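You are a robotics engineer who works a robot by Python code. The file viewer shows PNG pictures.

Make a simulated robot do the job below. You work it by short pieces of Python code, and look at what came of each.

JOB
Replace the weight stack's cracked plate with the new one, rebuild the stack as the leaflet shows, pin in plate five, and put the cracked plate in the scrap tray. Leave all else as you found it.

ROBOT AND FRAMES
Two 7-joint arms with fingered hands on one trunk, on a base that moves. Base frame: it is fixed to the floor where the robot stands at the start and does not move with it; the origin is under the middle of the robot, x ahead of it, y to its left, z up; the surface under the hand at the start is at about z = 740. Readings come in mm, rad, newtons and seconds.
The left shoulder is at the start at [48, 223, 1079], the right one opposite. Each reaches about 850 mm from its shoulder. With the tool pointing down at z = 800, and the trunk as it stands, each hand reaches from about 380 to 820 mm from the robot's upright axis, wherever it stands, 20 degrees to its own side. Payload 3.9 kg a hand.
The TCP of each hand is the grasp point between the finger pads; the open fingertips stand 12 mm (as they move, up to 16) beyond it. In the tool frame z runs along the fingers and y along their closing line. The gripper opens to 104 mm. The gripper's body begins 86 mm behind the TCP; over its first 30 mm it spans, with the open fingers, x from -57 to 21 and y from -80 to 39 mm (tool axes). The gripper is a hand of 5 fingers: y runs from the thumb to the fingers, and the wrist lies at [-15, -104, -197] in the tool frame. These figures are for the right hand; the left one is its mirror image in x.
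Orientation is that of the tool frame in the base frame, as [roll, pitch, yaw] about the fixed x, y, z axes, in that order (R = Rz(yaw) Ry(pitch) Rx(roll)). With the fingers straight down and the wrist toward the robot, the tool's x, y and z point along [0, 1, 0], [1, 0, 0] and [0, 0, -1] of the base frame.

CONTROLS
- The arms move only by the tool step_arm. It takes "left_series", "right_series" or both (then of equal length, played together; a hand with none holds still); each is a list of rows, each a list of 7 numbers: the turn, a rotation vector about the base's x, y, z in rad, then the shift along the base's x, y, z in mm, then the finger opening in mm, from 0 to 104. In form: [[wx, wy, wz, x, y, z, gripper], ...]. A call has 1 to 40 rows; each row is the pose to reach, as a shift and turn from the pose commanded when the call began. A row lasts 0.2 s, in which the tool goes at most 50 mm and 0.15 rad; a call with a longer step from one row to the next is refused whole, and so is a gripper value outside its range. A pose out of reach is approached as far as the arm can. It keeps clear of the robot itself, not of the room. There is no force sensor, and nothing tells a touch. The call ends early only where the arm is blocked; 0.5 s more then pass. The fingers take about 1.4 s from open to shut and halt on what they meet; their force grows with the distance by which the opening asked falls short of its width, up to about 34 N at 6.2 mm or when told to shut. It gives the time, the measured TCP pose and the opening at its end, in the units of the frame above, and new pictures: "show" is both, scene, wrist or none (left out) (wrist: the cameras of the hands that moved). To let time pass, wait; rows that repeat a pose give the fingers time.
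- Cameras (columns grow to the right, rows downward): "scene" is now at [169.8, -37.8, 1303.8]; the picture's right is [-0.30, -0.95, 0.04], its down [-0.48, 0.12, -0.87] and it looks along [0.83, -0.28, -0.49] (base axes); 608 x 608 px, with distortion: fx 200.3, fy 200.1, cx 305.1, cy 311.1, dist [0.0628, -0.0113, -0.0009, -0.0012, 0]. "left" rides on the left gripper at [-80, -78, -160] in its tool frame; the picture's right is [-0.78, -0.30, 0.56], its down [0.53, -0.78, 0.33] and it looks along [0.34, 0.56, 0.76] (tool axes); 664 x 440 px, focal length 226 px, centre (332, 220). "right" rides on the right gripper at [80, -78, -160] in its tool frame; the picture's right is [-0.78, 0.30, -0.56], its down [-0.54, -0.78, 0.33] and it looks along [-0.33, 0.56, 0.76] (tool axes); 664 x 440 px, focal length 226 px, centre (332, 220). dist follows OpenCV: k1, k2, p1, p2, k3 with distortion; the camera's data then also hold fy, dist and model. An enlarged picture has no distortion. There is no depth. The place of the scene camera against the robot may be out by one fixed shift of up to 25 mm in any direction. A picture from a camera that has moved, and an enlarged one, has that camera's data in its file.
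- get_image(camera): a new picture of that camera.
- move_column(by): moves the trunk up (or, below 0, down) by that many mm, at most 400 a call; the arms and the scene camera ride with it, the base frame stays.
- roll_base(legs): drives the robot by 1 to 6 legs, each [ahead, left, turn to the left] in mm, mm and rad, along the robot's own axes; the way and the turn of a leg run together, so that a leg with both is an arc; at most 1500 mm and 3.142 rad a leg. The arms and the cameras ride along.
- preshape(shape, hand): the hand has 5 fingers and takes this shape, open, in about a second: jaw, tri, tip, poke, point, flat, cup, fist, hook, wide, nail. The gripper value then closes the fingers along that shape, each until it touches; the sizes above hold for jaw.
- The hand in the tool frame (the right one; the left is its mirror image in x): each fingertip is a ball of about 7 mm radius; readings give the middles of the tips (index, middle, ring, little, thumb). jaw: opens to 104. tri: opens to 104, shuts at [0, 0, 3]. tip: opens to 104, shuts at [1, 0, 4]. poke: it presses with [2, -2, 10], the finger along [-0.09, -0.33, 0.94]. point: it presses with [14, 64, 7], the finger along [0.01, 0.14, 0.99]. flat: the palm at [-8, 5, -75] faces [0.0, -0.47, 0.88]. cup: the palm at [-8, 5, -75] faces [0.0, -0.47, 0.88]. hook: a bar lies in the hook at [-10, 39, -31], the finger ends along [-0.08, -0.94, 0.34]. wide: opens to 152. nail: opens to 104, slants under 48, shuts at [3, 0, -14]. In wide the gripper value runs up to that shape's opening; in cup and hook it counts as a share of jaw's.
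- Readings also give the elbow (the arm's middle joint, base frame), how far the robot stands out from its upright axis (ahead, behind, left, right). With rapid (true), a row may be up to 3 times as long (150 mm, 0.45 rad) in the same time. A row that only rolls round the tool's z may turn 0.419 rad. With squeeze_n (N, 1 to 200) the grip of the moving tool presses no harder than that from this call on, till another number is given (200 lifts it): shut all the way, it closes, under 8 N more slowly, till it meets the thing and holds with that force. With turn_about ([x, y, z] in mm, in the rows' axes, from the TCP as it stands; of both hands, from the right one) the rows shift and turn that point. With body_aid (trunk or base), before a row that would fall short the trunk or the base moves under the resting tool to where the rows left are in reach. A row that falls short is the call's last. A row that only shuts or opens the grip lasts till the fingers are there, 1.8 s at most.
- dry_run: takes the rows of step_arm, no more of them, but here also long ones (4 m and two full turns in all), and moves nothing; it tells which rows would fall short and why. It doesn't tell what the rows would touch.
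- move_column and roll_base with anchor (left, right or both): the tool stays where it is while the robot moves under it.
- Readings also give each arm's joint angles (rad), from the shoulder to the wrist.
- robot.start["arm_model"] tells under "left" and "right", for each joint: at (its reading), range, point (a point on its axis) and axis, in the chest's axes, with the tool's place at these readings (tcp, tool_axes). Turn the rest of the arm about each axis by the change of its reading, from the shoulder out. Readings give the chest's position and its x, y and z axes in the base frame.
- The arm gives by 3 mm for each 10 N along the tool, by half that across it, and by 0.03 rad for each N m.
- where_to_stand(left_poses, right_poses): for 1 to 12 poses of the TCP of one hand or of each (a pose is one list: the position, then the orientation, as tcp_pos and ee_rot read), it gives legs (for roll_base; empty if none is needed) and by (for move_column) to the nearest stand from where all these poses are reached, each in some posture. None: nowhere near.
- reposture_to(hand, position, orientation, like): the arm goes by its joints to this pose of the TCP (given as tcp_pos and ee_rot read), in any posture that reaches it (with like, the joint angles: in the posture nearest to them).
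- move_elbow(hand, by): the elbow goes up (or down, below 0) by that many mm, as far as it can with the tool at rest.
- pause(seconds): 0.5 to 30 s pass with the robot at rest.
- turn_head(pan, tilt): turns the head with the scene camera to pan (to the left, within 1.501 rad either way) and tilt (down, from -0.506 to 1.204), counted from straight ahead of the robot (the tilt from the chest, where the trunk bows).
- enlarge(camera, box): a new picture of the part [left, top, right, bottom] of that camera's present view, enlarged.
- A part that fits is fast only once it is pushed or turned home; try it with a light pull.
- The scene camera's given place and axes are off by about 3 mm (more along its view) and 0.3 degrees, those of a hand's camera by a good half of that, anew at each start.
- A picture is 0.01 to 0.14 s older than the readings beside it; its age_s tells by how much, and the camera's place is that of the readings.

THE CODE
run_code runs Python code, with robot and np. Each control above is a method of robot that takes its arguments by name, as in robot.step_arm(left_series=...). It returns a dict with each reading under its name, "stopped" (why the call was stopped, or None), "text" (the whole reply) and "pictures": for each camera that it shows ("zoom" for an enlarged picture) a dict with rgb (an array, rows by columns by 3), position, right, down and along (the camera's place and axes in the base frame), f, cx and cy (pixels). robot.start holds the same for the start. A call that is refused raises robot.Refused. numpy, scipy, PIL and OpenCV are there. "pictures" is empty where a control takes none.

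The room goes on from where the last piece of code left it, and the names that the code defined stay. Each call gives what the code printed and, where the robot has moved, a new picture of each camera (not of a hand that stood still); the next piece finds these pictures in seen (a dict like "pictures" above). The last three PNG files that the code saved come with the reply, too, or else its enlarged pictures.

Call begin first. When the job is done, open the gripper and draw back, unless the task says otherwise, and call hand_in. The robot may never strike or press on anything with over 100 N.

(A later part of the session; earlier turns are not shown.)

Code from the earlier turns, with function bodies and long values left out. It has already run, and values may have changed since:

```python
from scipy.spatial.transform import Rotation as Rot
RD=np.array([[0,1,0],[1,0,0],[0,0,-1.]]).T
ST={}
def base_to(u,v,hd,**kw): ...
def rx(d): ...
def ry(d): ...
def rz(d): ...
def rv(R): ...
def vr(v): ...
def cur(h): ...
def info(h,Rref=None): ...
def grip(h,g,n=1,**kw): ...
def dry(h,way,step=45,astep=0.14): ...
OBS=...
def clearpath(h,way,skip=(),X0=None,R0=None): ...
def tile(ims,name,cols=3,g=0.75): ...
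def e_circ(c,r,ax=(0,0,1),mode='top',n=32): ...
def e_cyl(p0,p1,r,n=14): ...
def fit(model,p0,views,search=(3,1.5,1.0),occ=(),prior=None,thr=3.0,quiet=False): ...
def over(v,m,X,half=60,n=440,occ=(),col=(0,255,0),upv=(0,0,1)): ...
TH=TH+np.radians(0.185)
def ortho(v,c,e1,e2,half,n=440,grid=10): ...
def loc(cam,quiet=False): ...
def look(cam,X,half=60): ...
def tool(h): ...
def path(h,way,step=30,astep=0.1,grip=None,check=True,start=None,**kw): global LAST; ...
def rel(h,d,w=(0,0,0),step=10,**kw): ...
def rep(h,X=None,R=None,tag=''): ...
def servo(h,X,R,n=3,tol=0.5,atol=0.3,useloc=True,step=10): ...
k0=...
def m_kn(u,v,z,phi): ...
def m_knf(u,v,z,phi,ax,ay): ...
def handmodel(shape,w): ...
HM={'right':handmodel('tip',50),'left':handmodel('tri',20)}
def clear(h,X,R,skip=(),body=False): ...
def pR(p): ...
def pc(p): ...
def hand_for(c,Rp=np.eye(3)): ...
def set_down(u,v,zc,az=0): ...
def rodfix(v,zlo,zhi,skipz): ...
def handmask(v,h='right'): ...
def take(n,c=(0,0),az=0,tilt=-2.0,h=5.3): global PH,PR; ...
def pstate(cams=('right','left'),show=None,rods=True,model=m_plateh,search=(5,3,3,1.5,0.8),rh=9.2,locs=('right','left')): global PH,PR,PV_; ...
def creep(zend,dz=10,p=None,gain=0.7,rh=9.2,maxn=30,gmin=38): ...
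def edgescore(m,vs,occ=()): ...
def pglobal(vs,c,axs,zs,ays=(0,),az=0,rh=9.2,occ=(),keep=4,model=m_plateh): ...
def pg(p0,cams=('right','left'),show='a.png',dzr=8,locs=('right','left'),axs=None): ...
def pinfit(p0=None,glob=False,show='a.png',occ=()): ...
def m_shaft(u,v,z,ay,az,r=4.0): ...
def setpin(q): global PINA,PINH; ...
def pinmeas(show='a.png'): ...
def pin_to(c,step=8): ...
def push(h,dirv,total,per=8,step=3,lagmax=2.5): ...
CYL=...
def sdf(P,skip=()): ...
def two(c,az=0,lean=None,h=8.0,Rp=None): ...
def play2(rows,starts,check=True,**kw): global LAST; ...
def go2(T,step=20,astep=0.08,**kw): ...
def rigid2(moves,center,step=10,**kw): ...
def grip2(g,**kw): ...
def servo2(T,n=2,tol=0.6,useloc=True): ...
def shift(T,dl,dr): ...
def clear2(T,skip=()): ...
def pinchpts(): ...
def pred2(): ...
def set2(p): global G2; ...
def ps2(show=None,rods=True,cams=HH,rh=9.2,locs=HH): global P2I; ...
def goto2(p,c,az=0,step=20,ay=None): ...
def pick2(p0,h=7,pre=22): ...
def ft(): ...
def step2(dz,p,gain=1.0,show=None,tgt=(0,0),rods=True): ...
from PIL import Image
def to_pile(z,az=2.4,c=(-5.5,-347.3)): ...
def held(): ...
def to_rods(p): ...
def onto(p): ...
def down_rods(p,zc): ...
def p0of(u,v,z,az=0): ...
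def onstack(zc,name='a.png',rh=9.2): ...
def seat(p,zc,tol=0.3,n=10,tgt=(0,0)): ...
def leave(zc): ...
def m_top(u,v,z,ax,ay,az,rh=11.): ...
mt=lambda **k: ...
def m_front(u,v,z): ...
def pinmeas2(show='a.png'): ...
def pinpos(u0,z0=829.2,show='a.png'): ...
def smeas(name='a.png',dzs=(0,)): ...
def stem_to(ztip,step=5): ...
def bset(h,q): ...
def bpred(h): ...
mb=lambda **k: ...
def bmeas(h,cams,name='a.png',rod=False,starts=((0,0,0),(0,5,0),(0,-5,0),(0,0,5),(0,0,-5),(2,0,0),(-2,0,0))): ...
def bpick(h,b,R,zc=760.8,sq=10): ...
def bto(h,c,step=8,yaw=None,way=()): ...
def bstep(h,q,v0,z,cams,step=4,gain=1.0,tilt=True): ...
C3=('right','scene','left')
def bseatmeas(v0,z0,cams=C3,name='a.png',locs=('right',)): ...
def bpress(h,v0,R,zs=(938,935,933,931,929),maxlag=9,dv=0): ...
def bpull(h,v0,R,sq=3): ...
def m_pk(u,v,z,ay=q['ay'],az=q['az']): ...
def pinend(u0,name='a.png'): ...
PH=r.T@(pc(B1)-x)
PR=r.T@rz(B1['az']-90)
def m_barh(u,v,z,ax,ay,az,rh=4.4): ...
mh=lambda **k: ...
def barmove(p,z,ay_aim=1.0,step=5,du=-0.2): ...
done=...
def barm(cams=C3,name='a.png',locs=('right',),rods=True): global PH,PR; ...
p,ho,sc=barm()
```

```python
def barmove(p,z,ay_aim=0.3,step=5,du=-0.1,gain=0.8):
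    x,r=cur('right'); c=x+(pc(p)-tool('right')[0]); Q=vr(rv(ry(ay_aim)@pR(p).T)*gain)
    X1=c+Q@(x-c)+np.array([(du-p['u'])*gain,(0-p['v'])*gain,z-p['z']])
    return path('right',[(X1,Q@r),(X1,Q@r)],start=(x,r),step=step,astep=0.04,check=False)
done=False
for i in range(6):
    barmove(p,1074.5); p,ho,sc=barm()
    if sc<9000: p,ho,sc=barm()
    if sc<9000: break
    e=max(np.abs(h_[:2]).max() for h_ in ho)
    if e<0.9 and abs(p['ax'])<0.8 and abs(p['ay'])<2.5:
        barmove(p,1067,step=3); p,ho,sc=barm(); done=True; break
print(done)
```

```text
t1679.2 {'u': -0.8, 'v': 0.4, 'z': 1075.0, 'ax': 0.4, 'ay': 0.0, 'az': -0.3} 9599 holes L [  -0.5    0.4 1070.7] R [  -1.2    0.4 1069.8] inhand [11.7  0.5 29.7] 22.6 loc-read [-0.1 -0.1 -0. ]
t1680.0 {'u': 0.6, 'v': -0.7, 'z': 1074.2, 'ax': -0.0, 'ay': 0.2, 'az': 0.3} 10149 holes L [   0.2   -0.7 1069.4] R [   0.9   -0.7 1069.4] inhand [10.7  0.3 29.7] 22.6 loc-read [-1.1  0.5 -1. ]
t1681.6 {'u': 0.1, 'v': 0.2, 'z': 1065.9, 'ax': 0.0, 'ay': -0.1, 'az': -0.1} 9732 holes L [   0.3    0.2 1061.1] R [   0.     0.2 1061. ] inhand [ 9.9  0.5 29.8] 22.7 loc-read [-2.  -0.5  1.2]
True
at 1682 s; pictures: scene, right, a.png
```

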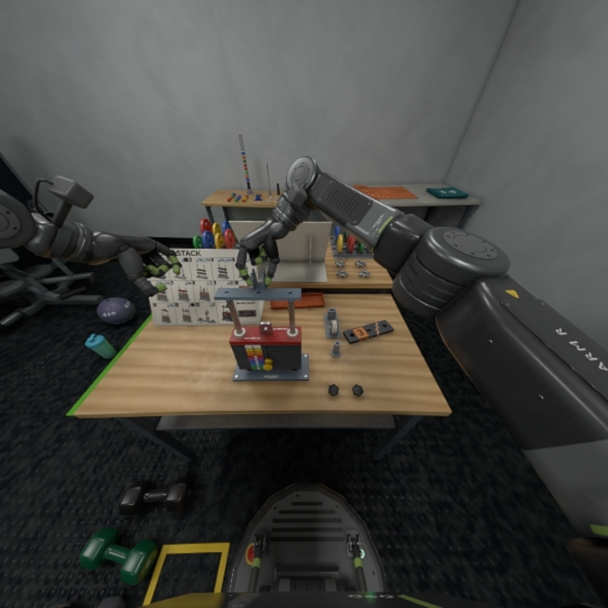

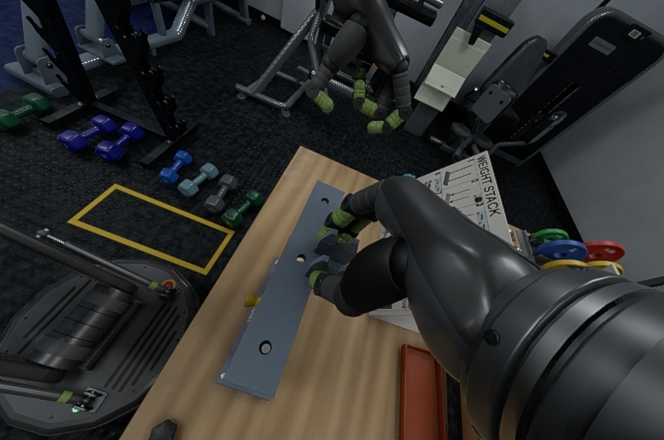

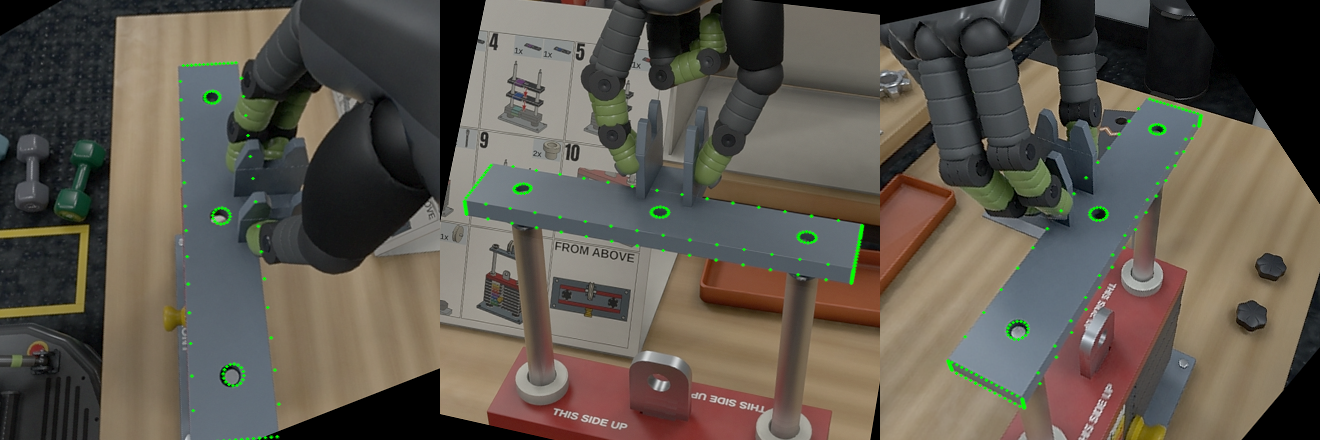

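```python
barmove(p,1059,step=2.5,gain=0.5); p,ho,sc=barm()
if p['z']<1061.5:
    barmove(p,1054.3,step=2,gain=0.5); p,ho,sc=barm()
if p['z']<1056.2:
    grip('right',48); x,r=tool('right'); path('right',[(x-r[:,2]*45+[0,0,10],r)],step=10)
    loc('right',True); vs=[look(k,(0,0,1055),112) for k in C3]
    pb=fit(mh,p0of(0,0,1055.2),vs,search=(2,1.2,0.8))
    tile([over(v,mh(**pb),(0,0,1055),112,440) for v in vs],'a.png',3)
```

```text
t1682.7 {'u': 0.2, 'v': -0.1, 'z': 1058.4, 'ax': 0.2, 'ay': -0.6, 'az': -0.4} 9424 holes L [   0.9   -0.1 1053.9] R [  -0.3   -0.1 1053.4] inhand [ 8.9  0.5 30.3] 23.0 loc-read [-2.2 -0.4  0.9]
t1684.0 {'u': 0.4, 'v': 0.3, 'z': 1055.6, 'ax': 0.1, 'ay': -0.2, 'az': -0.4} 9558 holes L [   1.     0.3 1051. ] R [  -0.1    0.4 1050.6] inhand [ 9.4  0.5 29.9] 23.2 loc-read [-0.7  1.   0.1]
DRY: right hand would fall short: row 6 (row 6: the arm is stretched; short by 10.0 mm and 0.0 rad; no clear posture reaches the last pose from here; it does with the base 100.0 mm ahead and 0.0 to the left; it does with the tool turned by [0.087, -0.227, -0.07] rad about the base axes; with body_aid the robot looks for a place from which the rows are in reach)
{'u': 0.29, 'v': 0.06, 'z': 1055.59, 'ax': 0.22, 'ay': -0.3, 'az': -0.39} n 429 med 0.20 inl 0.84
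at 1686 s; pictures: scene, right, a.png
```

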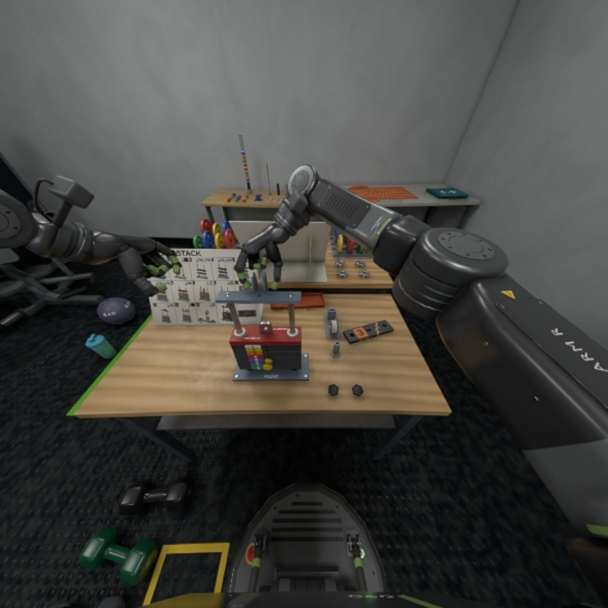

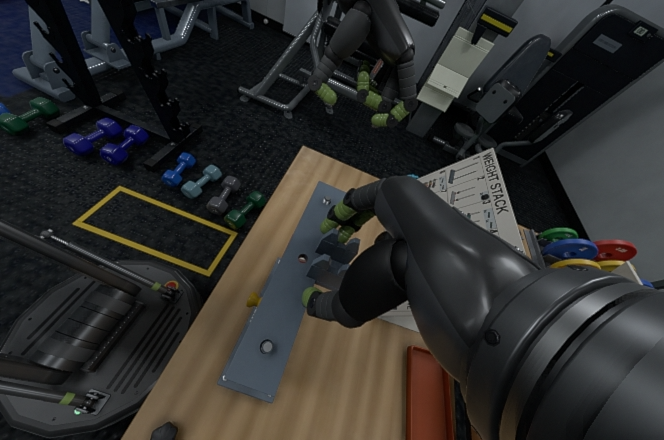

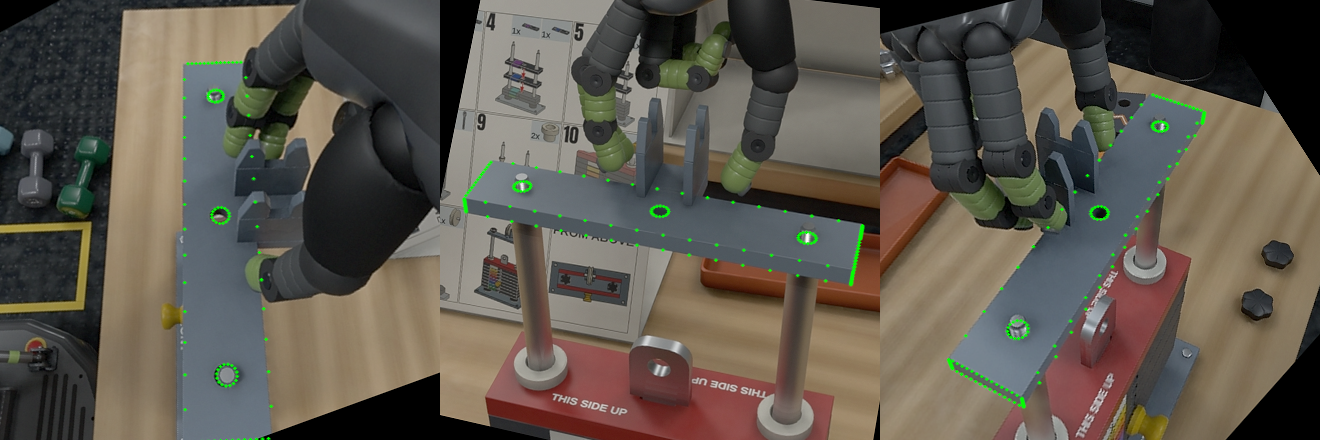

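```python
OBS['bar']=((-18,18),(-100,100),(1050,1060)); OBS['fork']=((8,42),(-15,15),(1060,1104))
HM['right']=handmodel('tri',48); x,r=tool('right'); print(x,np.degrees(rv(r@(rz(90)@RD).T)))
Rm=vr(rv(r@(rz(90)@RD).T)*0.5)@rz(90)@RD
way=[(x+[0,0,15],Rm),((x[0]-5,x[1]-2,1135),rz(90)@RD),((0,-120,1140),rz(60)@RD),((-60,-240,1080),rz(20)@RD)]
print(clearpath('right',way,skip=('bar',))); ok=path('right',way,step=20); info('right')
pb=None
if ok:
    loc('right',True); vs=[look(k,(0,0,1065),112) for k in('scene','left')]
    pb=fit(mh,p0of(0,0,1055.4),vs,search=(2,1.2,0.8))
    tile([over(v,mh(**pb),(0,0,1060),112,500) for v in vs],'a.png',2)
print(k0)
```

```text
[  18.8   -2.4 1080.3] [ 3.  19.5 -0.2]
(6, 'fork', (-10, 31, 4))
right pos [ -58.8 -240.6 1080.4] rot [-0.2 -0.1 20.3] grip 48.2 elbow [-269. -572. 1304.] q [2.21, 0.81, -1.9, 2.15, 1.42, -1.09, 1.05] t 1690.9
{'u': 0.45, 'v': 0.19, 'z': 1055.66, 'ax': 0.21, 'ay': -0.13, 'az': -0.46} n 342 med 0.16 inl 0.89
{'u': -0.0421928942633335, 'v': -74.9218750288229, 'zt': 1077.1662256598183, 'zb': 1067.357874758696, 'r0': 16.20659069329933, 'a': 1.033719255853824, 'phi': 0.19560990349617777}
at 1691 s; pictures: scene, right, a.png
```

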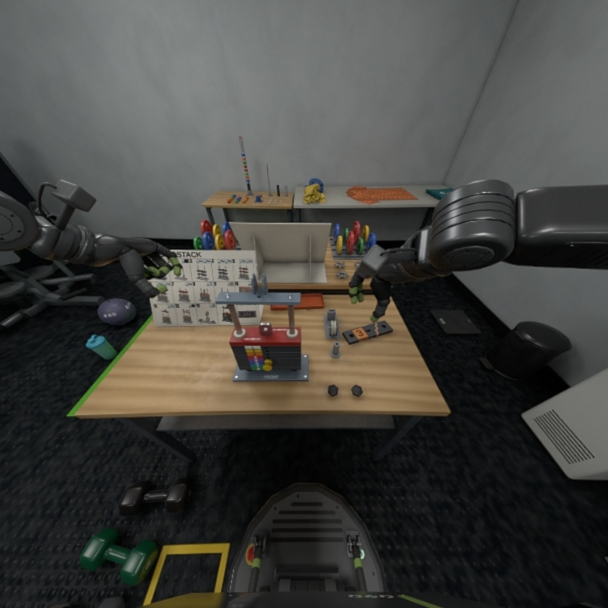

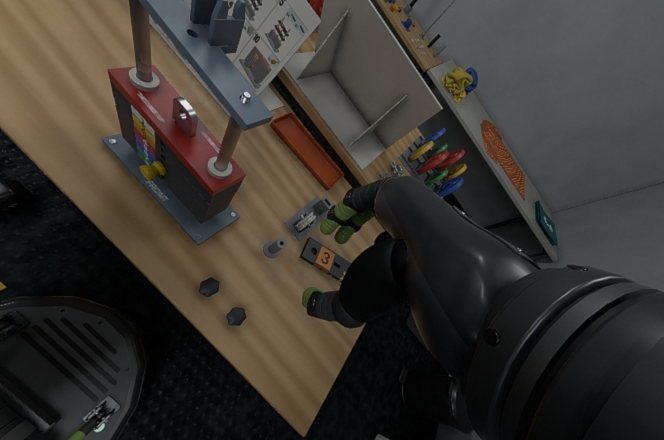

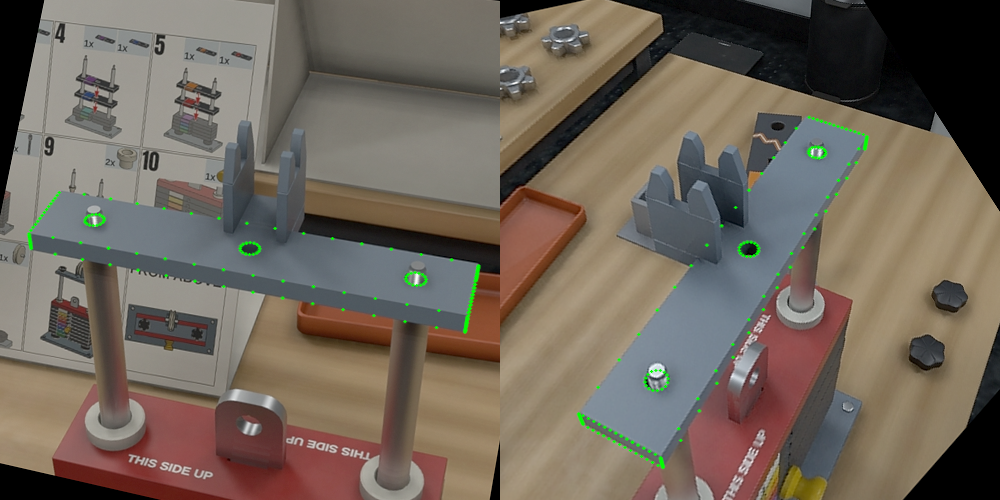

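```python
x,r=tool('left'); path('left',[((-60,230,1080),r)],step=30)
path('right',[((-70,-340,1000),rz(15)@RD)],step=30)
base_to(-490,-20,TH)
ROL=(np.array([-75,255,1020.]),rz(-50)@ry(-22)@RD)
print(clearpath('left',[ROL])); path('left',[ROL],step=30); info('left')
print(grip('right',52)); HM['right']=handmodel('tri',52)
Rk=rz(15.5)@RD; way=[((-84.3,-200,800),Rk)]; print(clearpath('right',way)); path('right',way,step=25); loc('right'); loc('left')
def ktable(u,v,phi,cams=('right','scene')):
    vs=[look(k,(u,v,752),35) for k in cams]
    k=fit(m_kn,dict(u=u,v=v,z=740.6,phi=phi),vs,search=(3,1.5,1,0.7),prior=dict(z=.3))
    tile([over(w,m_kn(**k),(u,v,752),35,400) for w in vs],'a.png',len(vs)); return k
k=ktable(-84.3,-199.9,-14.5)
dry('right',[((-84,-200,757),Rk),((-84,-200,900),Rk),((-40,-150,1110),rz(60)@RD),((0,-75,1110),rz(90)@RD),((0,-75,1082),rz(90)@RD),((0,-75,1080),rz(30)@RD),((0,-75,1076),rz(-30)@RD)])
print([clear('right',(0,-75,1076.2),rz(a)@RD,skip=('bar','rodR')) for a in(-30,0,30,60,90,120)])
print([clear('right',(0,75,1076.2),rz(a)@RD,skip=('bar','rodL')) for a in(-30,0,30,60,90,120)])
```

```text
base None [-486.1  -16.5    0. ] -0.387
(129, 'bar', (1, 36, -10))
left pos [ -75.7  251.9 1020.9] rot [ -9.9 -20.7 -49.1] grip 48.2 elbow [-443.  530. 1171.] q [0.93, 1.55, -0.92, 2.1, 2.05, -0.61, -0.59] t 1698.8
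51.0
(31, 'kR', (0, -33, 4))
loc right n 12 e 0.70 sd [0.4 0.4 0.3] tcp [ -83.6 -201.4  799.3] vs reading [ 0.6 -0.7  0.1]
loc left n 42 e 0.20 sd [0.3 0.3 0.3] tcp [ -74.4  252.  1020.8] vs reading [ 0.4 -0.4 -0.8]
{'u': -84.41, 'v': -200.0, 'z': 740.62, 'phi': -14.57} n 160 med 0.10 inl 0.97
every row is in reach
right fingertips at the last pose, as now bent (base frame): [[539.0, -285.0, 1073.0], [524.0, -296.0, 1073.0], [487.0, -275.0, 1131.0], [478.0, -281.0, 1138.0], [490.0, -238.0, 1073.0]]
[(46, 'fork', (1, -40, -30)), (42, 'fork', (9, 41, -33)), (23, 'fork', (9, 41, -33)), (12, 'fork', (9, 41, -33)), (11, 'fork', (-10, 41, -33)), (15, 'fork', (-30, 30, -42))]
[(15, 'fork', (-30, 30, -42)), (19, 'fork', (-48, 22, -53)), (25, 'fork', (-40, 2, -48)), (27, 'fork', (1, -40, -30)), (10, 'fork', (1, -40, -30)), (13, 'fork', (1, -40, -30))]
at 1702 s; pictures: scene, right, left, a.png
```

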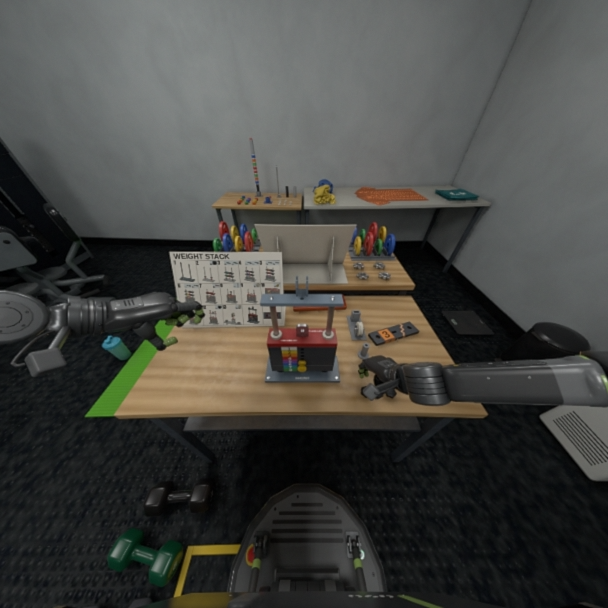

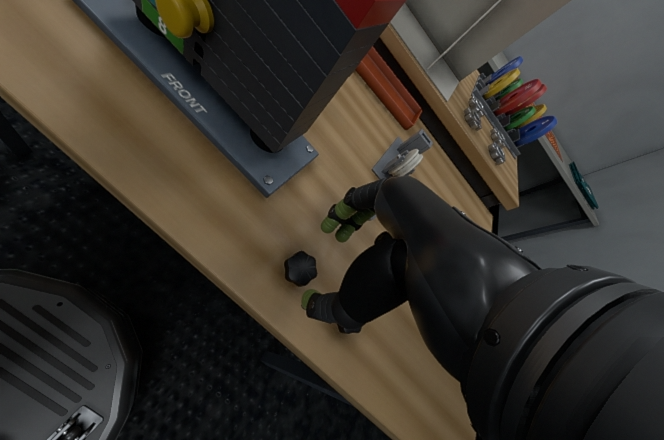

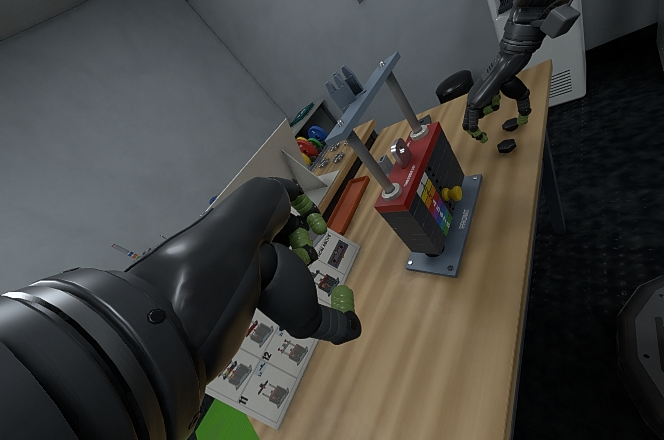

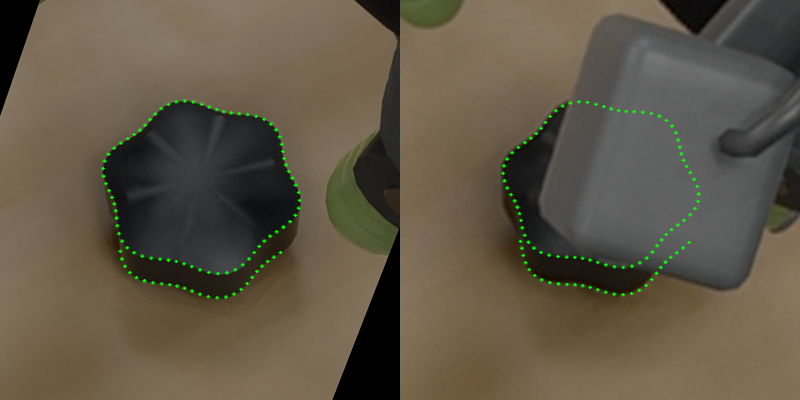

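```python
def kset(q):
    global KH,KR
    x,r=tool('right'); KH=r.T@(pc(q)-x); KR=r.T@ry(q['ay'])@rx(q['ax'])@rz(q['phi'])
def kpred():
    x,r=tool('right'); c=x+r@KH; R=r@KR; n=R[:,2]; ax=np.degrees(-np.arcsin(n[1])); ay=np.degrees(np.arctan2(n[0],n[2])); M=(ry(ay)@rx(ax)).T@R
    return dict(u=c[0],v=c[1],z=c[2],phi=np.degrees(np.arctan2(M[1,0],M[0,0])),ax=ax,ay=ay)
def khub(q): return pc(q)+[0,0,12]+ry(q['ay'])@rx(q['ax'])@[0,0,-12]
def khand(cams=C3,name='a.png',locs=('right',)):
    for h in locs: loc(h,True)
    q0=kpred(); c=pc(q0)+[0,0,8]; vs=[look(k,c,36) for k in cams]; best=[]
    for v in vs:
        if c[2]>1050: rodfix(v,990,1044,2000) if False else None
    for dz,dx,dy in ((0,0,0),(1.5,0,0),(-1.5,0,0),(0,4,0),(0,-4,0),(0,0,4),(0,0,-4)):
        q=fit(m_knf,dict(q0,z=q0['z']+dz,ax=q0['ax']+dx,ay=q0['ay']+dy),vs,search=(2,1.2,0.7),quiet=True); best.append((float(edgescore(m_knf(**q),vs,[])),q))
    sc,q=max(best,key=lambda b:b[0]); kset(q)
    print('t%.0f'%ST['clock'],{k:round(v,1) for k,v in q.items()},round(sc),'hub',khub(q),'in hand',KH,ST['right_grip_width'])
    if name: tile([over(v,m_knf(**q),c,36,400) for v in vs],name,len(vs))
    return q
def kpick(k):
    yaw=k['phi']+30; Rk=rz(yaw)@RD; X=np.array([k['u'],k['v'],756.7])
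    path('right',[(X+[0,0,14],Rk)],step=10); servo('right',X+[0,0,14],Rk,n=1,tol=0.7)
    path('right',[(X,Rk)],step=5); servo('right',X,Rk,n=2,tol=0.6)
    print(grip('right',0,squeeze_n=14)); kset(dict(k,ax=0,ay=0)); rel('right',(0,0,30),step=8)
kpick(k); q=khand(cams=('right',))
if ST['right_grip_width']>20:
    OBS.pop('kR',None); CYL.pop('kR',None); HM['right']=handmodel('tri',30)
    way=[((-84,-200,950),rz(30)@RD),((-50,-160,1120),rz(60)@RD),((0,-75,1120),rz(90)@RD),((0,-75,1094),rz(90)@RD)]
    print(clearpath('right',way)); path('right',way,step=28); q=khand()
```

```text
servo1 right at [ -83.8 -200.2  770.2] err [ 0.6 -0.2 -0.5] rot [-0.07, 0.09, 0.28] grip 51.0
servo2 right at [ -84.6 -199.7  756.1] err [-0.2  0.3 -0.6] rot [-0.2, 0.06, 0.26] grip 51.0
25.4
t1708 {'u': -87.5, 'v': -198.5, 'z': 772.9, 'phi': -10.5, 'ax': 6.5, 'ay': -8.3} 1394 hub [ -85.8 -197.1  773.1] in hand [ 1.4 -1.7 13.7] 24.1
(19, 'rodR', (0, -22, 4))
t1713 {'u': 2.7, 'v': -77.5, 'z': 1078.0, 'phi': 60.3, 'ax': 0.7, 'ay': -0.3} 4802 hub [   2.7  -77.3 1078. ] in hand [-0.3 -2.7 14.9] 24.3
at 1713 s; pictures: scene, right, a.png
```

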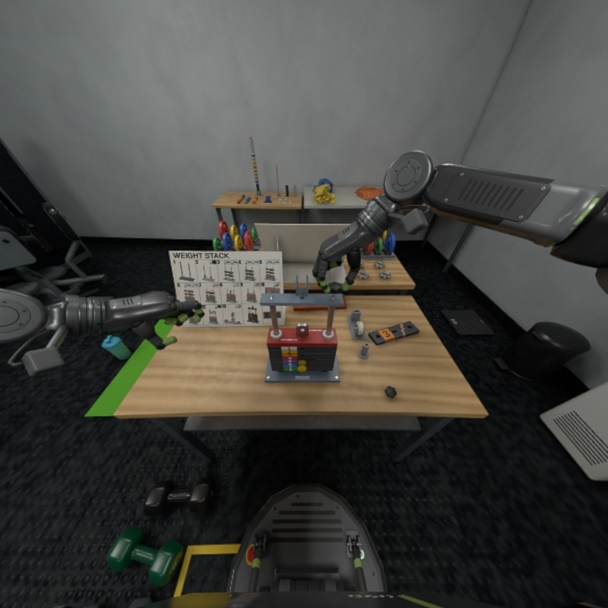

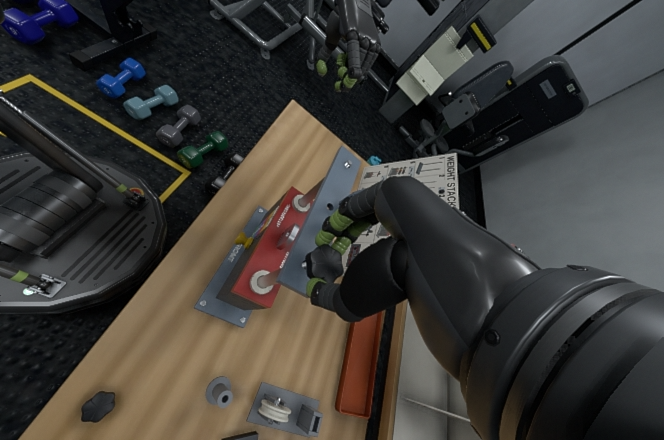

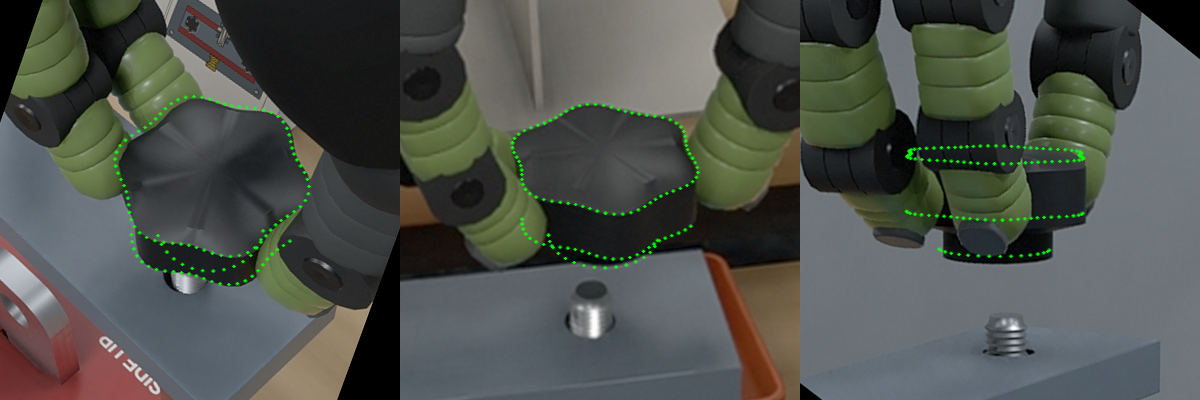

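```python
def m_stud(du,dv,dz,v0): 
    return [e_cyl((du,v0+dv,1061.5+dz),(du,v0+dv,1064.5+dz),3.8,8),e_circ((du,v0+dv,1060.3+dz),4.4,(0,0,1),'near',24)]
def studfix(v,v0):
    d=fit(lambda du,dv,dz:m_stud(du,dv,dz,v0),dict(du=0,dv=0,dz=0),[v],search=(1.8,1,0.6),prior=dict(du=.7,dv=.7,dz=.7),quiet=True)
    v['C']=v['C']-np.array([d['du'],d['dv'],d['dz']]); return np.round([d['du'],d['dv'],d['dz']],1)
def khand(v0,cams=C3,name='a.png',locs=('right',),fix=('scene','left')):
    for h in locs: loc(h,True)
    q0=kpred(); c=np.array([0,v0,q0['z']+5]); vs=[look(k,c,36) for k in cams]; best=[]
    fx=[studfix(v,v0) for v,k in zip(vs,cams) if k in fix]
    for dz,dx,dy in ((0,0,0),(1.5,0,0),(-1.5,0,0),(0,4,0),(0,-4,0),(0,0,4),(0,0,-4)):
        q=fit(m_knf,dict(q0,z=q0['z']+dz,ax=q0['ax']+dx,ay=q0['ay']+dy),vs,search=(2,1.2,0.7),quiet=True); best.append((float(edgescore(m_knf(**q),vs,[])),q))
    sc,q=max(best,key=lambda b:b[0]); kset(q)
    print('t%.0f'%ST['clock'],{k:round(v,1) for k,v in q.items()},round(sc),'hub',khub(q),'in hand',KH,ST['right_grip_width'],'fix',fx)
    if name: tile([over(v,m_knf(**q)+m_stud(0,0,0,v0),c,30,420) for v in vs],name,len(vs))
    return q
def kmove(q,v0,z,gain=1.0,step=3,tilt=0.7):
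    x,r=cur('right'); hb=khub(q); c=x+(hb-tool('right')[0]); Q=vr(np.radians([-q['ax'],-q['ay'],0])*tilt)
    X1=c+Q@(x-c)+np.array([(0-hb[0])*gain,(v0-hb[1])*gain,z-hb[2]])
    return path('right',[(X1,Q@r)],start=(x,r),step=step,astep=0.04)
q=khand(-75); kmove(q,-75,1071); q=khand(-75)
for i in range(4):
    hb=khub(q)
    if max(abs(hb[0]),abs(hb[1]+75))<0.5 and max(abs(q['ax']),abs(q['ay']))<2: break
    kmove(q,-75,1069.5,gain=0.85); q=khand(-75)
```

```text
t1713 {'u': 3.2, 'v': -78.1, 'z': 1077.3, 'phi': 59.4, 'ax': -1.7, 'ay': -1.1} 5448 hub [   3.5  -78.4 1077.3] in hand [-0.8 -3.2 15.4] 24.3 fix [array([-0.1,  0.3, -0.1]), array([ 0.5,  0.2, -0.2])]
t1714 {'u': -1.6, 'v': -75.0, 'z': 1072.5, 'phi': 58.9, 'ax': -1.1, 'ay': 1.1} 5724 hub [  -1.8  -75.2 1072.6] in hand [-0.4 -3.9 14.3] 24.3 fix [array([-0.1,  0.5, -0.2]), array([-0.5, -0.5,  0.1])]
t1715 {'u': -0.1, 'v': -74.1, 'z': 1068.4, 'phi': 59.2, 'ax': 0.8, 'ay': -0.2} 5671 hub [  -0.1  -74.  1068.4] in hand [-0.8 -3.6 15.4] 24.3 fix [array([ 0. ,  0.1, -0.1]), array([-0.3, -0.5,  0.2])]
t1715 {'u': -0.0, 'v': -74.4, 'z': 1068.8, 'phi': 59.7, 'ax': 0.5, 'ay': -1.5} 6065 hub [   0.3  -74.3 1068.8] in hand [-1.6 -2.9 16.6] 24.3 fix [array([ 0.1, -0.3,  0.2]), array([-0.2, -1. ,  0.1])]
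t1716 {'u': -0.2, 'v': -74.7, 'z': 1070.5, 'phi': 59.1, 'ax': 0.9, 'ay': -0.1} 6464 hub [  -0.2  -74.5 1070.5] in hand [-1.1 -3.5 15.5] 24.0 fix [array([-0. ,  0.4, -0.2]), array([-1.2, -0.1, -0.6])]
t1717 {'u': 0.1, 'v': -76.1, 'z': 1068.2, 'phi': 58.7, 'ax': 0.7, 'ay': 0.4} 6476 hub [   0.   -76.  1068.2] in hand [-1.2 -3.1 15.8] 24.0 fix [array([0.1, 0. , 0. ]), array([-1.6, -0.1, -0.5])]
at 1717 s; pictures: scene, right, a.png
```

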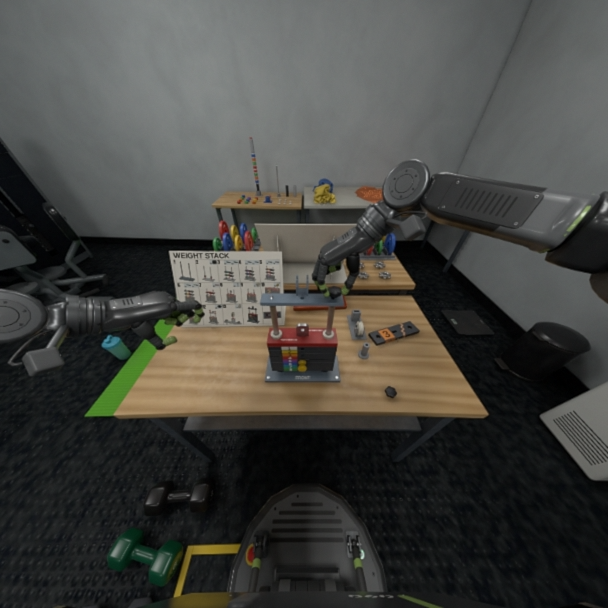

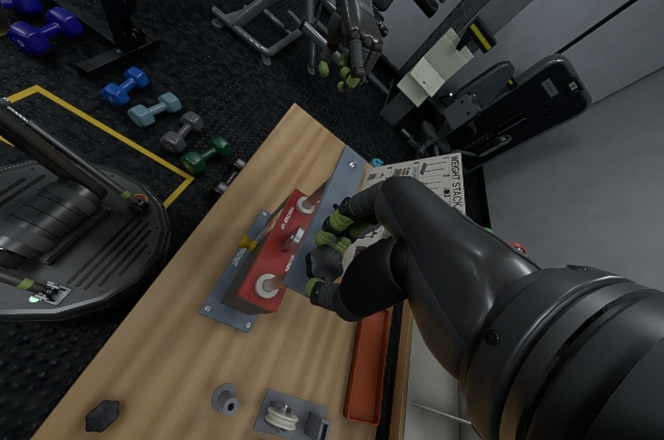

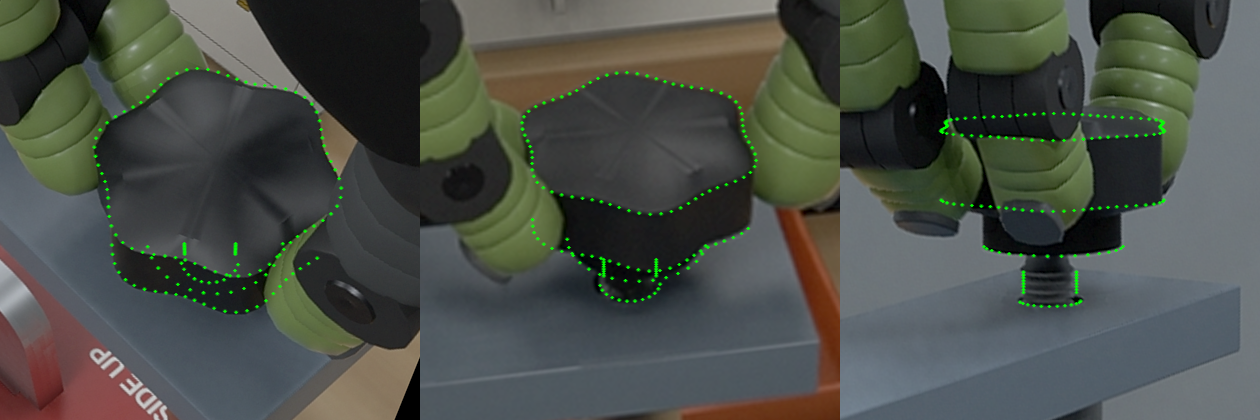

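```python
kmove(q,-75,1064.3,gain=0.7,step=1.5); q=khand(-75,locs=('right','left')); rep('right')
```

```text
t1718 {'u': 0.1, 'v': -75.3, 'z': 1065.1, 'phi': 57.0, 'ax': -3.1, 'ay': -2.2} 5602 hub [   0.6  -75.9 1065.2] in hand [-1.9 -3.2 15.4] 24.4 fix [array([-0. ,  1.3, -0. ]), array([-0.3, -0.2,  0.3])]
 right at [  -1.4  -72.1 1080.6]  rot [1.17, 0.9, 89.7] grip 24.4
at 1718 s; pictures: scene, right, a.png
```

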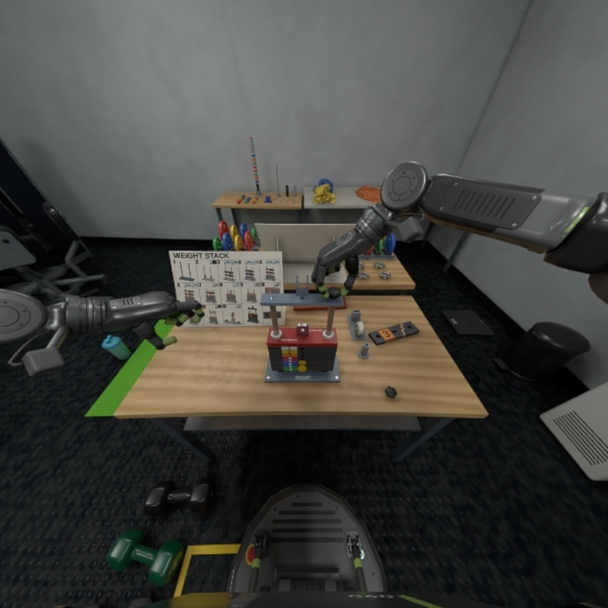

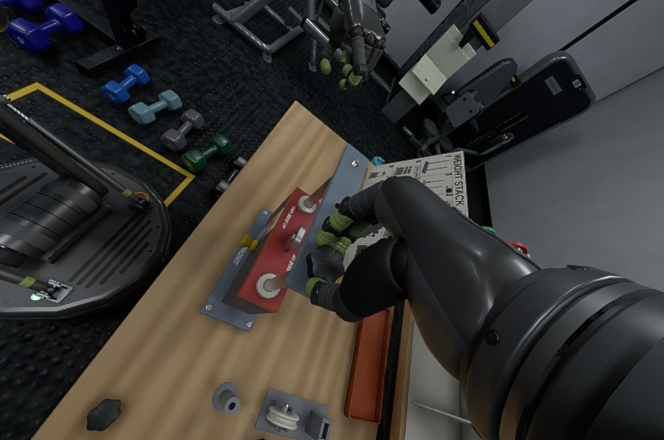

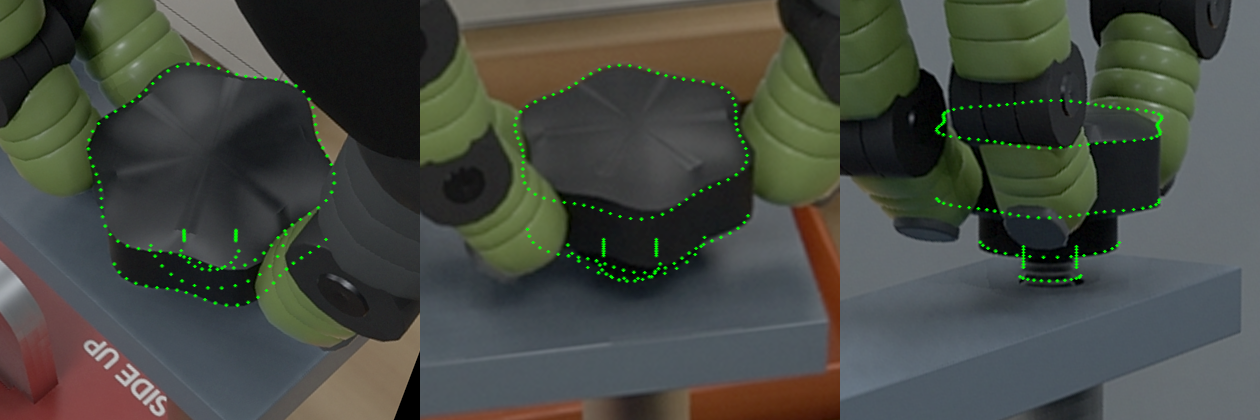

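```python
def kturn(v0,deg,dz,astep=0.13):
    x,r=cur('right'); c=x+(np.array([0,v0,tool('right')[0][2]])-tool('right')[0]); n=max(1,int(np.ceil(abs(np.radians(deg))/astep)))
    way=[(c+rz(deg*(i+1)/n)@(x-c)+[0,0,dz*(i+1)/n],rz(deg*(i+1)/n)@r) for i in range(n)]
    return path('right',way,start=(x,r),astep=astep*1.05)
def yawR(): 
    r=tool('right')[1]; return np.degrees(np.arctan2((r@RD.T)[1,0],(r@RD.T)[0,0]))
loc('right',True); ok=kturn(-75,-120,-0.9); print(ok,yawR()); q=khand(-75,fix=())
z0=q['z']; rel('right',(0,0,2.5),step=1.3); q=khand(-75,fix=()); print('rose',q['z']-z0); rel('right',(0,0,-2),step=1.3)
```

```text
True -29.962901993866986
t1722 {'u': -0.1, 'v': -74.6, 'z': 1065.0, 'phi': -55.9, 'ax': -1.8, 'ay': -2.1} 4783 hub [   0.3  -74.9 1065. ] in hand [-0.7 -3.3 15. ] 23.8 fix []
t1722 {'u': 0.0, 'v': -74.5, 'z': 1065.1, 'phi': -56.7, 'ax': -1.9, 'ay': -1.6} 4666 hub [   0.4  -74.9 1065.1] in hand [-0.6 -3.4 15.4] 23.4 fix []
rose 0.12264305513417639
at 1723 s; pictures: scene, right, a.png
```

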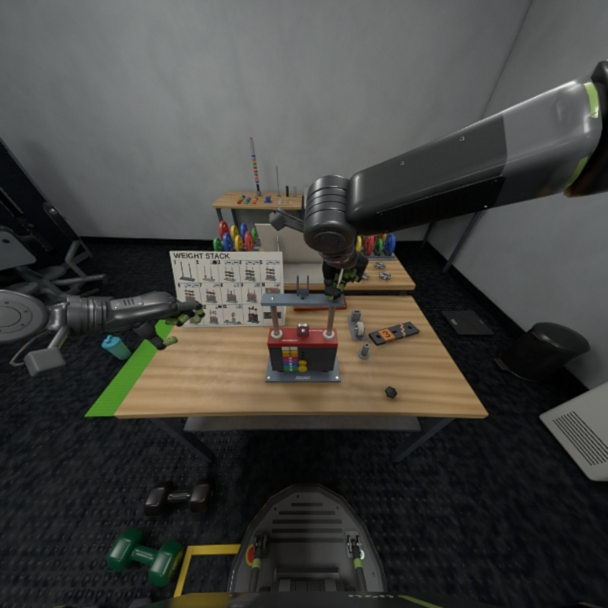

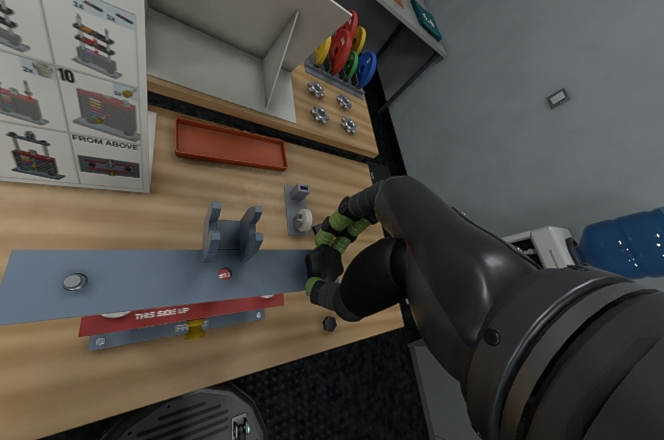

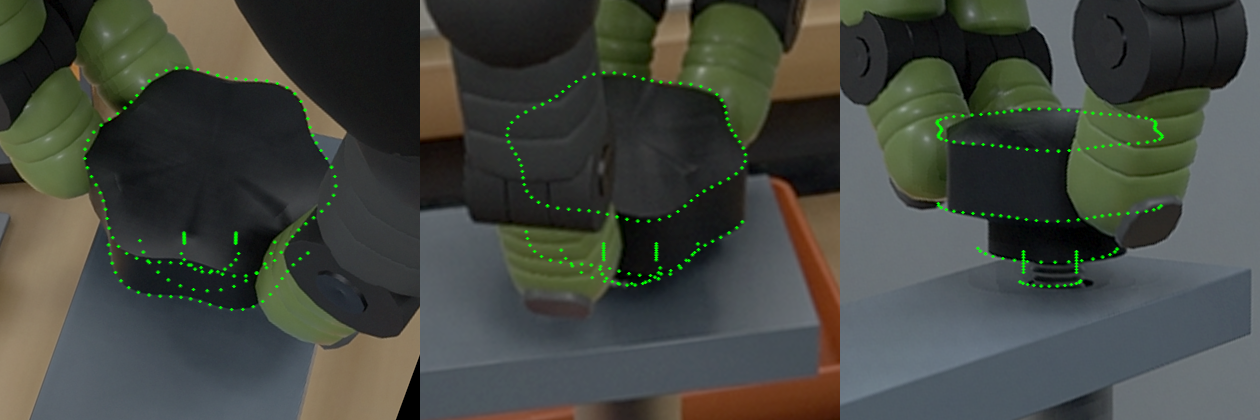

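```python
loc('right',True); zt=tool('right')[0][2]; z0=q['z']
rel('right',(0,0,4.2),step=1.4); q=khand(-75,fix=(),locs=('right','left')); print('knob rose',q['z']-z0,'hand rose',tool('right')[0][2]-zt); rel('right',(0,0,-3.2),step=1.6)
```

```text
t1724 {'u': 0.0, 'v': -74.6, 'z': 1064.9, 'phi': -57.1, 'ax': -2.4, 'ay': -1.1} 4792 hub [   0.3  -75.1 1064.9] in hand [-0.6 -3.1 15.6] 23.4 fix []
knob rose -0.2122329926344264 hand rose 0.5238758428440633
at 1724 s; pictures: scene, a.png
```

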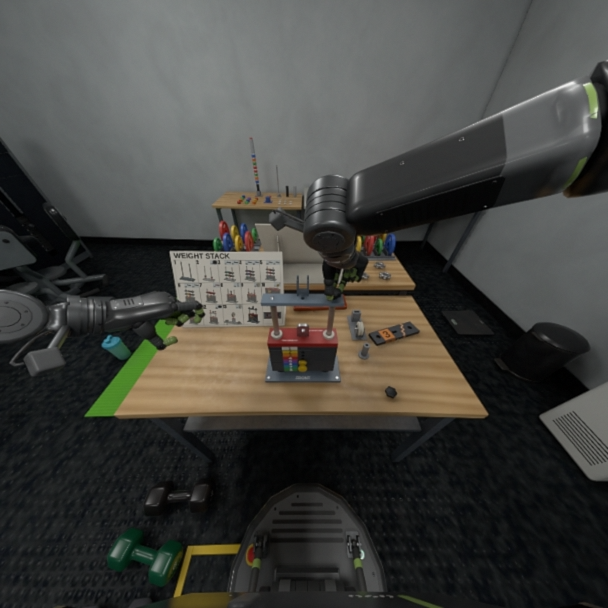

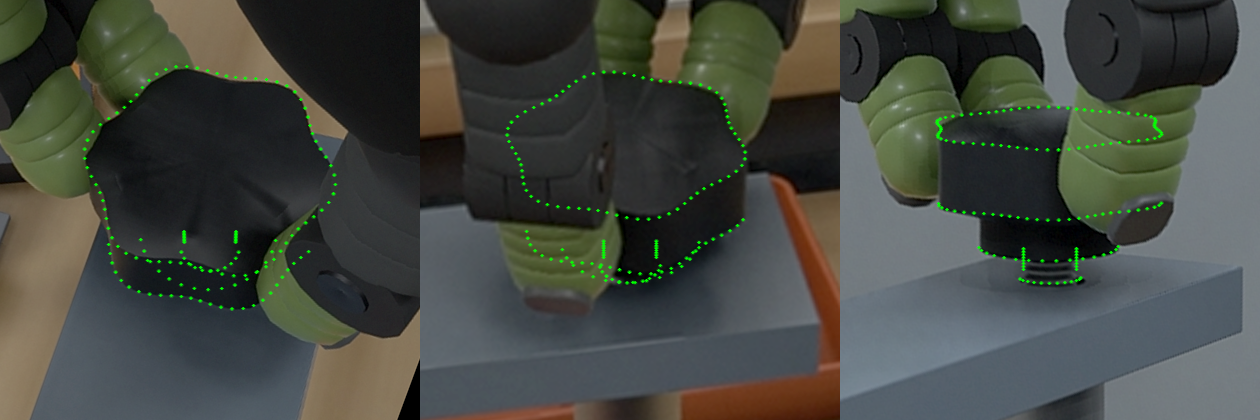

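```python
def kread(v0,z,phi,name=None,locs=('right',),cams=('right','scene')):
    for h in locs: loc(h,True)
    c=np.array([0,v0,z+9]); vs=[look(k,c,34) for k in cams]; best=[]
    for dp in (0,15,30,-15):
        k=fit(m_kn,dict(u=0,v=v0,z=z,phi=phi+dp),vs,search=(1.5,1,0.7),prior=dict(u=0.5,v=0.5),quiet=True); best.append((float(edgescore(m_kn(**k),vs,[])),k))
    sc,k=max(best,key=lambda b:b[0]); k['phi']=phi+(k['phi']-phi+30)%60-30
    if name: tile([over(v,m_kn(**k),c,30,400) for v in vs],name,len(vs))
    return k
def kpose(v0,z,yaw): 
    R=rz(yaw)@RD; return np.array([0,v0,z+15.8])-R@np.array([-0.3,-2.6,0]),R
def kback(v0,z,phi,ymax):
    "open and swing back to the largest yaw that puts the thumb in a valley"
    grip('right',52); y0=yawR(); y1=phi+30+60*np.floor((ymax-phi-30)/60)
    n=max(1,int(np.ceil(abs(y1-y0)/30)))
    ok=path('right',[kpose(v0,z,y0+(y1-y0)*(i+1)/n) for i in range(n)],astep=0.14)
    servo_=tool('right')[0]-kpose(v0,z,y1)[0]
    return ok,y1
def kstroke(v0,z,phi,ymax,ymin,sq=14,deg=None):
    ok,y1=kback(v0,z,phi,ymax)
    if not ok: return None
    k=kread(v0,z,phi); X,R=kpose(v0,k['z']*0.5+z*0.5,y1+k['phi']-phi)
    if np.abs(tool('right')[0]-X).max()>0.9 or abs(k['phi']-phi)>5: path('right',[(X,R)],step=5); loc('right',True)
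    w=grip('right',0,squeeze_n=sq); y0=yawR(); d=deg or -min(120,y0-ymin)
    ok=kturn(v0,d,d/360*1.25); k2=kread(v0,k['z']+d/360*1.25,k['phi']+d,name='a.png')
    print('t%.0f start phi %.0f z %.2f | hand %.0f -> %.0f (asked %.0f) | knob turned %.0f z %.2f | w %.1f %.1f'%(ST['clock'],k['phi'],k['z'],y0,yawR(),d,k2['phi']-k['phi'],k2['z'],w,ST['right_grip_width']))
    return k2 if ok else None
kz=1064.9; kphi=q['phi']; turned=0
for i in range(5):
    k2=kstroke(-75,kz,kphi,100,-32)
    if k2 is None: break
    kz=0.5*(kz+(k2['phi']-kphi)/360*1.25)+0.5*k2['z']; turned+=k2['phi']-kphi; kphi=k2['phi']
print(kz,turned)
```

```text
t1737 start phi -57 z 1065.16 | hand 92 -> -27 (asked -120) | knob turned -118 z 1064.74 | w 25.3 24.9
t1750 start phi -176 z 1064.65 | hand 94 -> -27 (asked -120) | knob turned -119 z 1064.52 | w 23.9 22.7
t1762 start phi -296 z 1064.11 | hand 94 -> -27 (asked -120) | knob turned -117 z 1064.00 | w 25.5 24.8
t1775 start phi -414 z 1063.95 | hand 96 -> -24 (asked -120) | knob turned -117 z 1063.82 | w 22.0 21.7
t1787 start phi -532 z 1063.61 | hand 98 -> -22 (asked -120) | knob turned -117 z 1063.45 | w 25.1 24.1
1063.3660309399775 -591.6839909521616
at 1787 s; pictures: scene, right, a.png
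```

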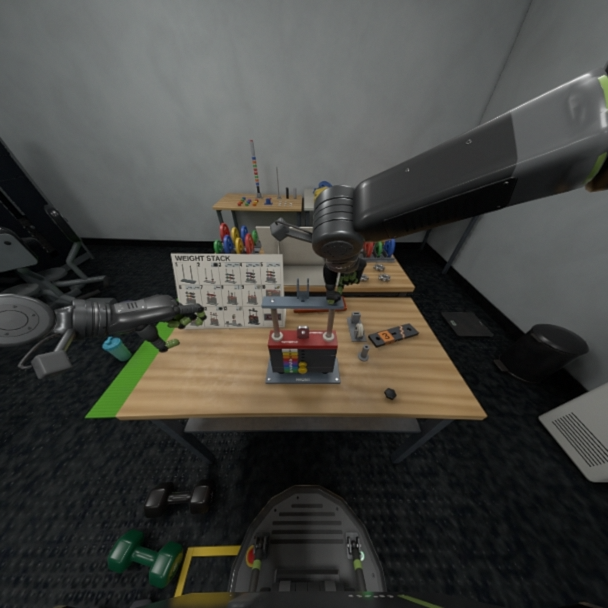

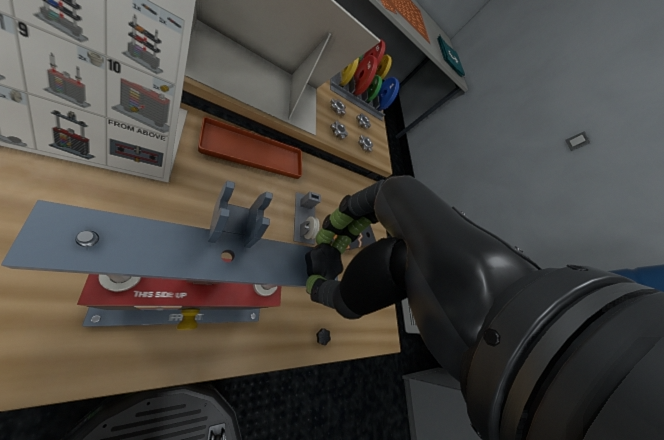

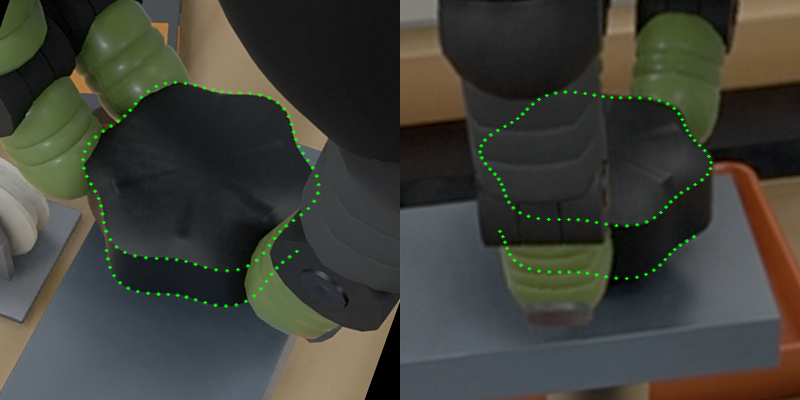

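```python
for i in range(5):
    k2=kstroke(-75,kz,kphi,108,-32)
    if k2 is None: break
    d=k2['phi']-kphi; kz=0.5*(kz+d/360*1.25)+0.5*k2['z']; turned+=d; kphi=k2['phi']
    if kz<1061.2: break
print(kz,turned); info('right')
def kside(v0,name='b.png'):
    loc('left',True); X=np.array([0,v0,1064.]); v=look('left',X,25); e=X-v['C']; e[2]=0; e/=np.linalg.norm(e); e1=np.array([e[1],-e[0],0])
    Image.fromarray(ortho(v,X-e*10+[0,0,-3.7],e1,(0,0,1),22,n=660,grid=0)).save(name)
kside(-75)
```

```text
t1801 start phi -650 z 1063.00 | hand 100 -> -20 (asked -120) | knob turned -118 z 1062.83 | w 24.0 23.7
t1814 start phi -769 z 1062.26 | hand 103 -> -18 (asked -120) | knob turned -121 z 1062.31 | w 26.3 25.7
t1825 start phi -890 z 1062.43 | hand 100 -> -20 (asked -120) | knob turned -118 z 1062.09 | w 27.6 24.9
t1838 start phi -1009 z 1061.79 | hand 101 -> -19 (asked -120) | knob turned -117 z 1061.87 | w 25.4 24.4
t1850 start phi -1126 z 1061.21 | hand 103 -> -17 (asked -120) | knob turned -118 z 1061.21 | w 25.2 23.1
1061.2721648972122 -1187.551966445463
right pos [   1.2  -73.7 1077. ] rot [ -0.   -0.3 -16.7] grip 23.1 elbow [-229. -304. 1399.] q [2.37, 0.25, -2.21, 1.83, 1.55, -1.13, 1.78] t 1850.5
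at 1850 s; pictures: scene, right, a.png, b.png
```

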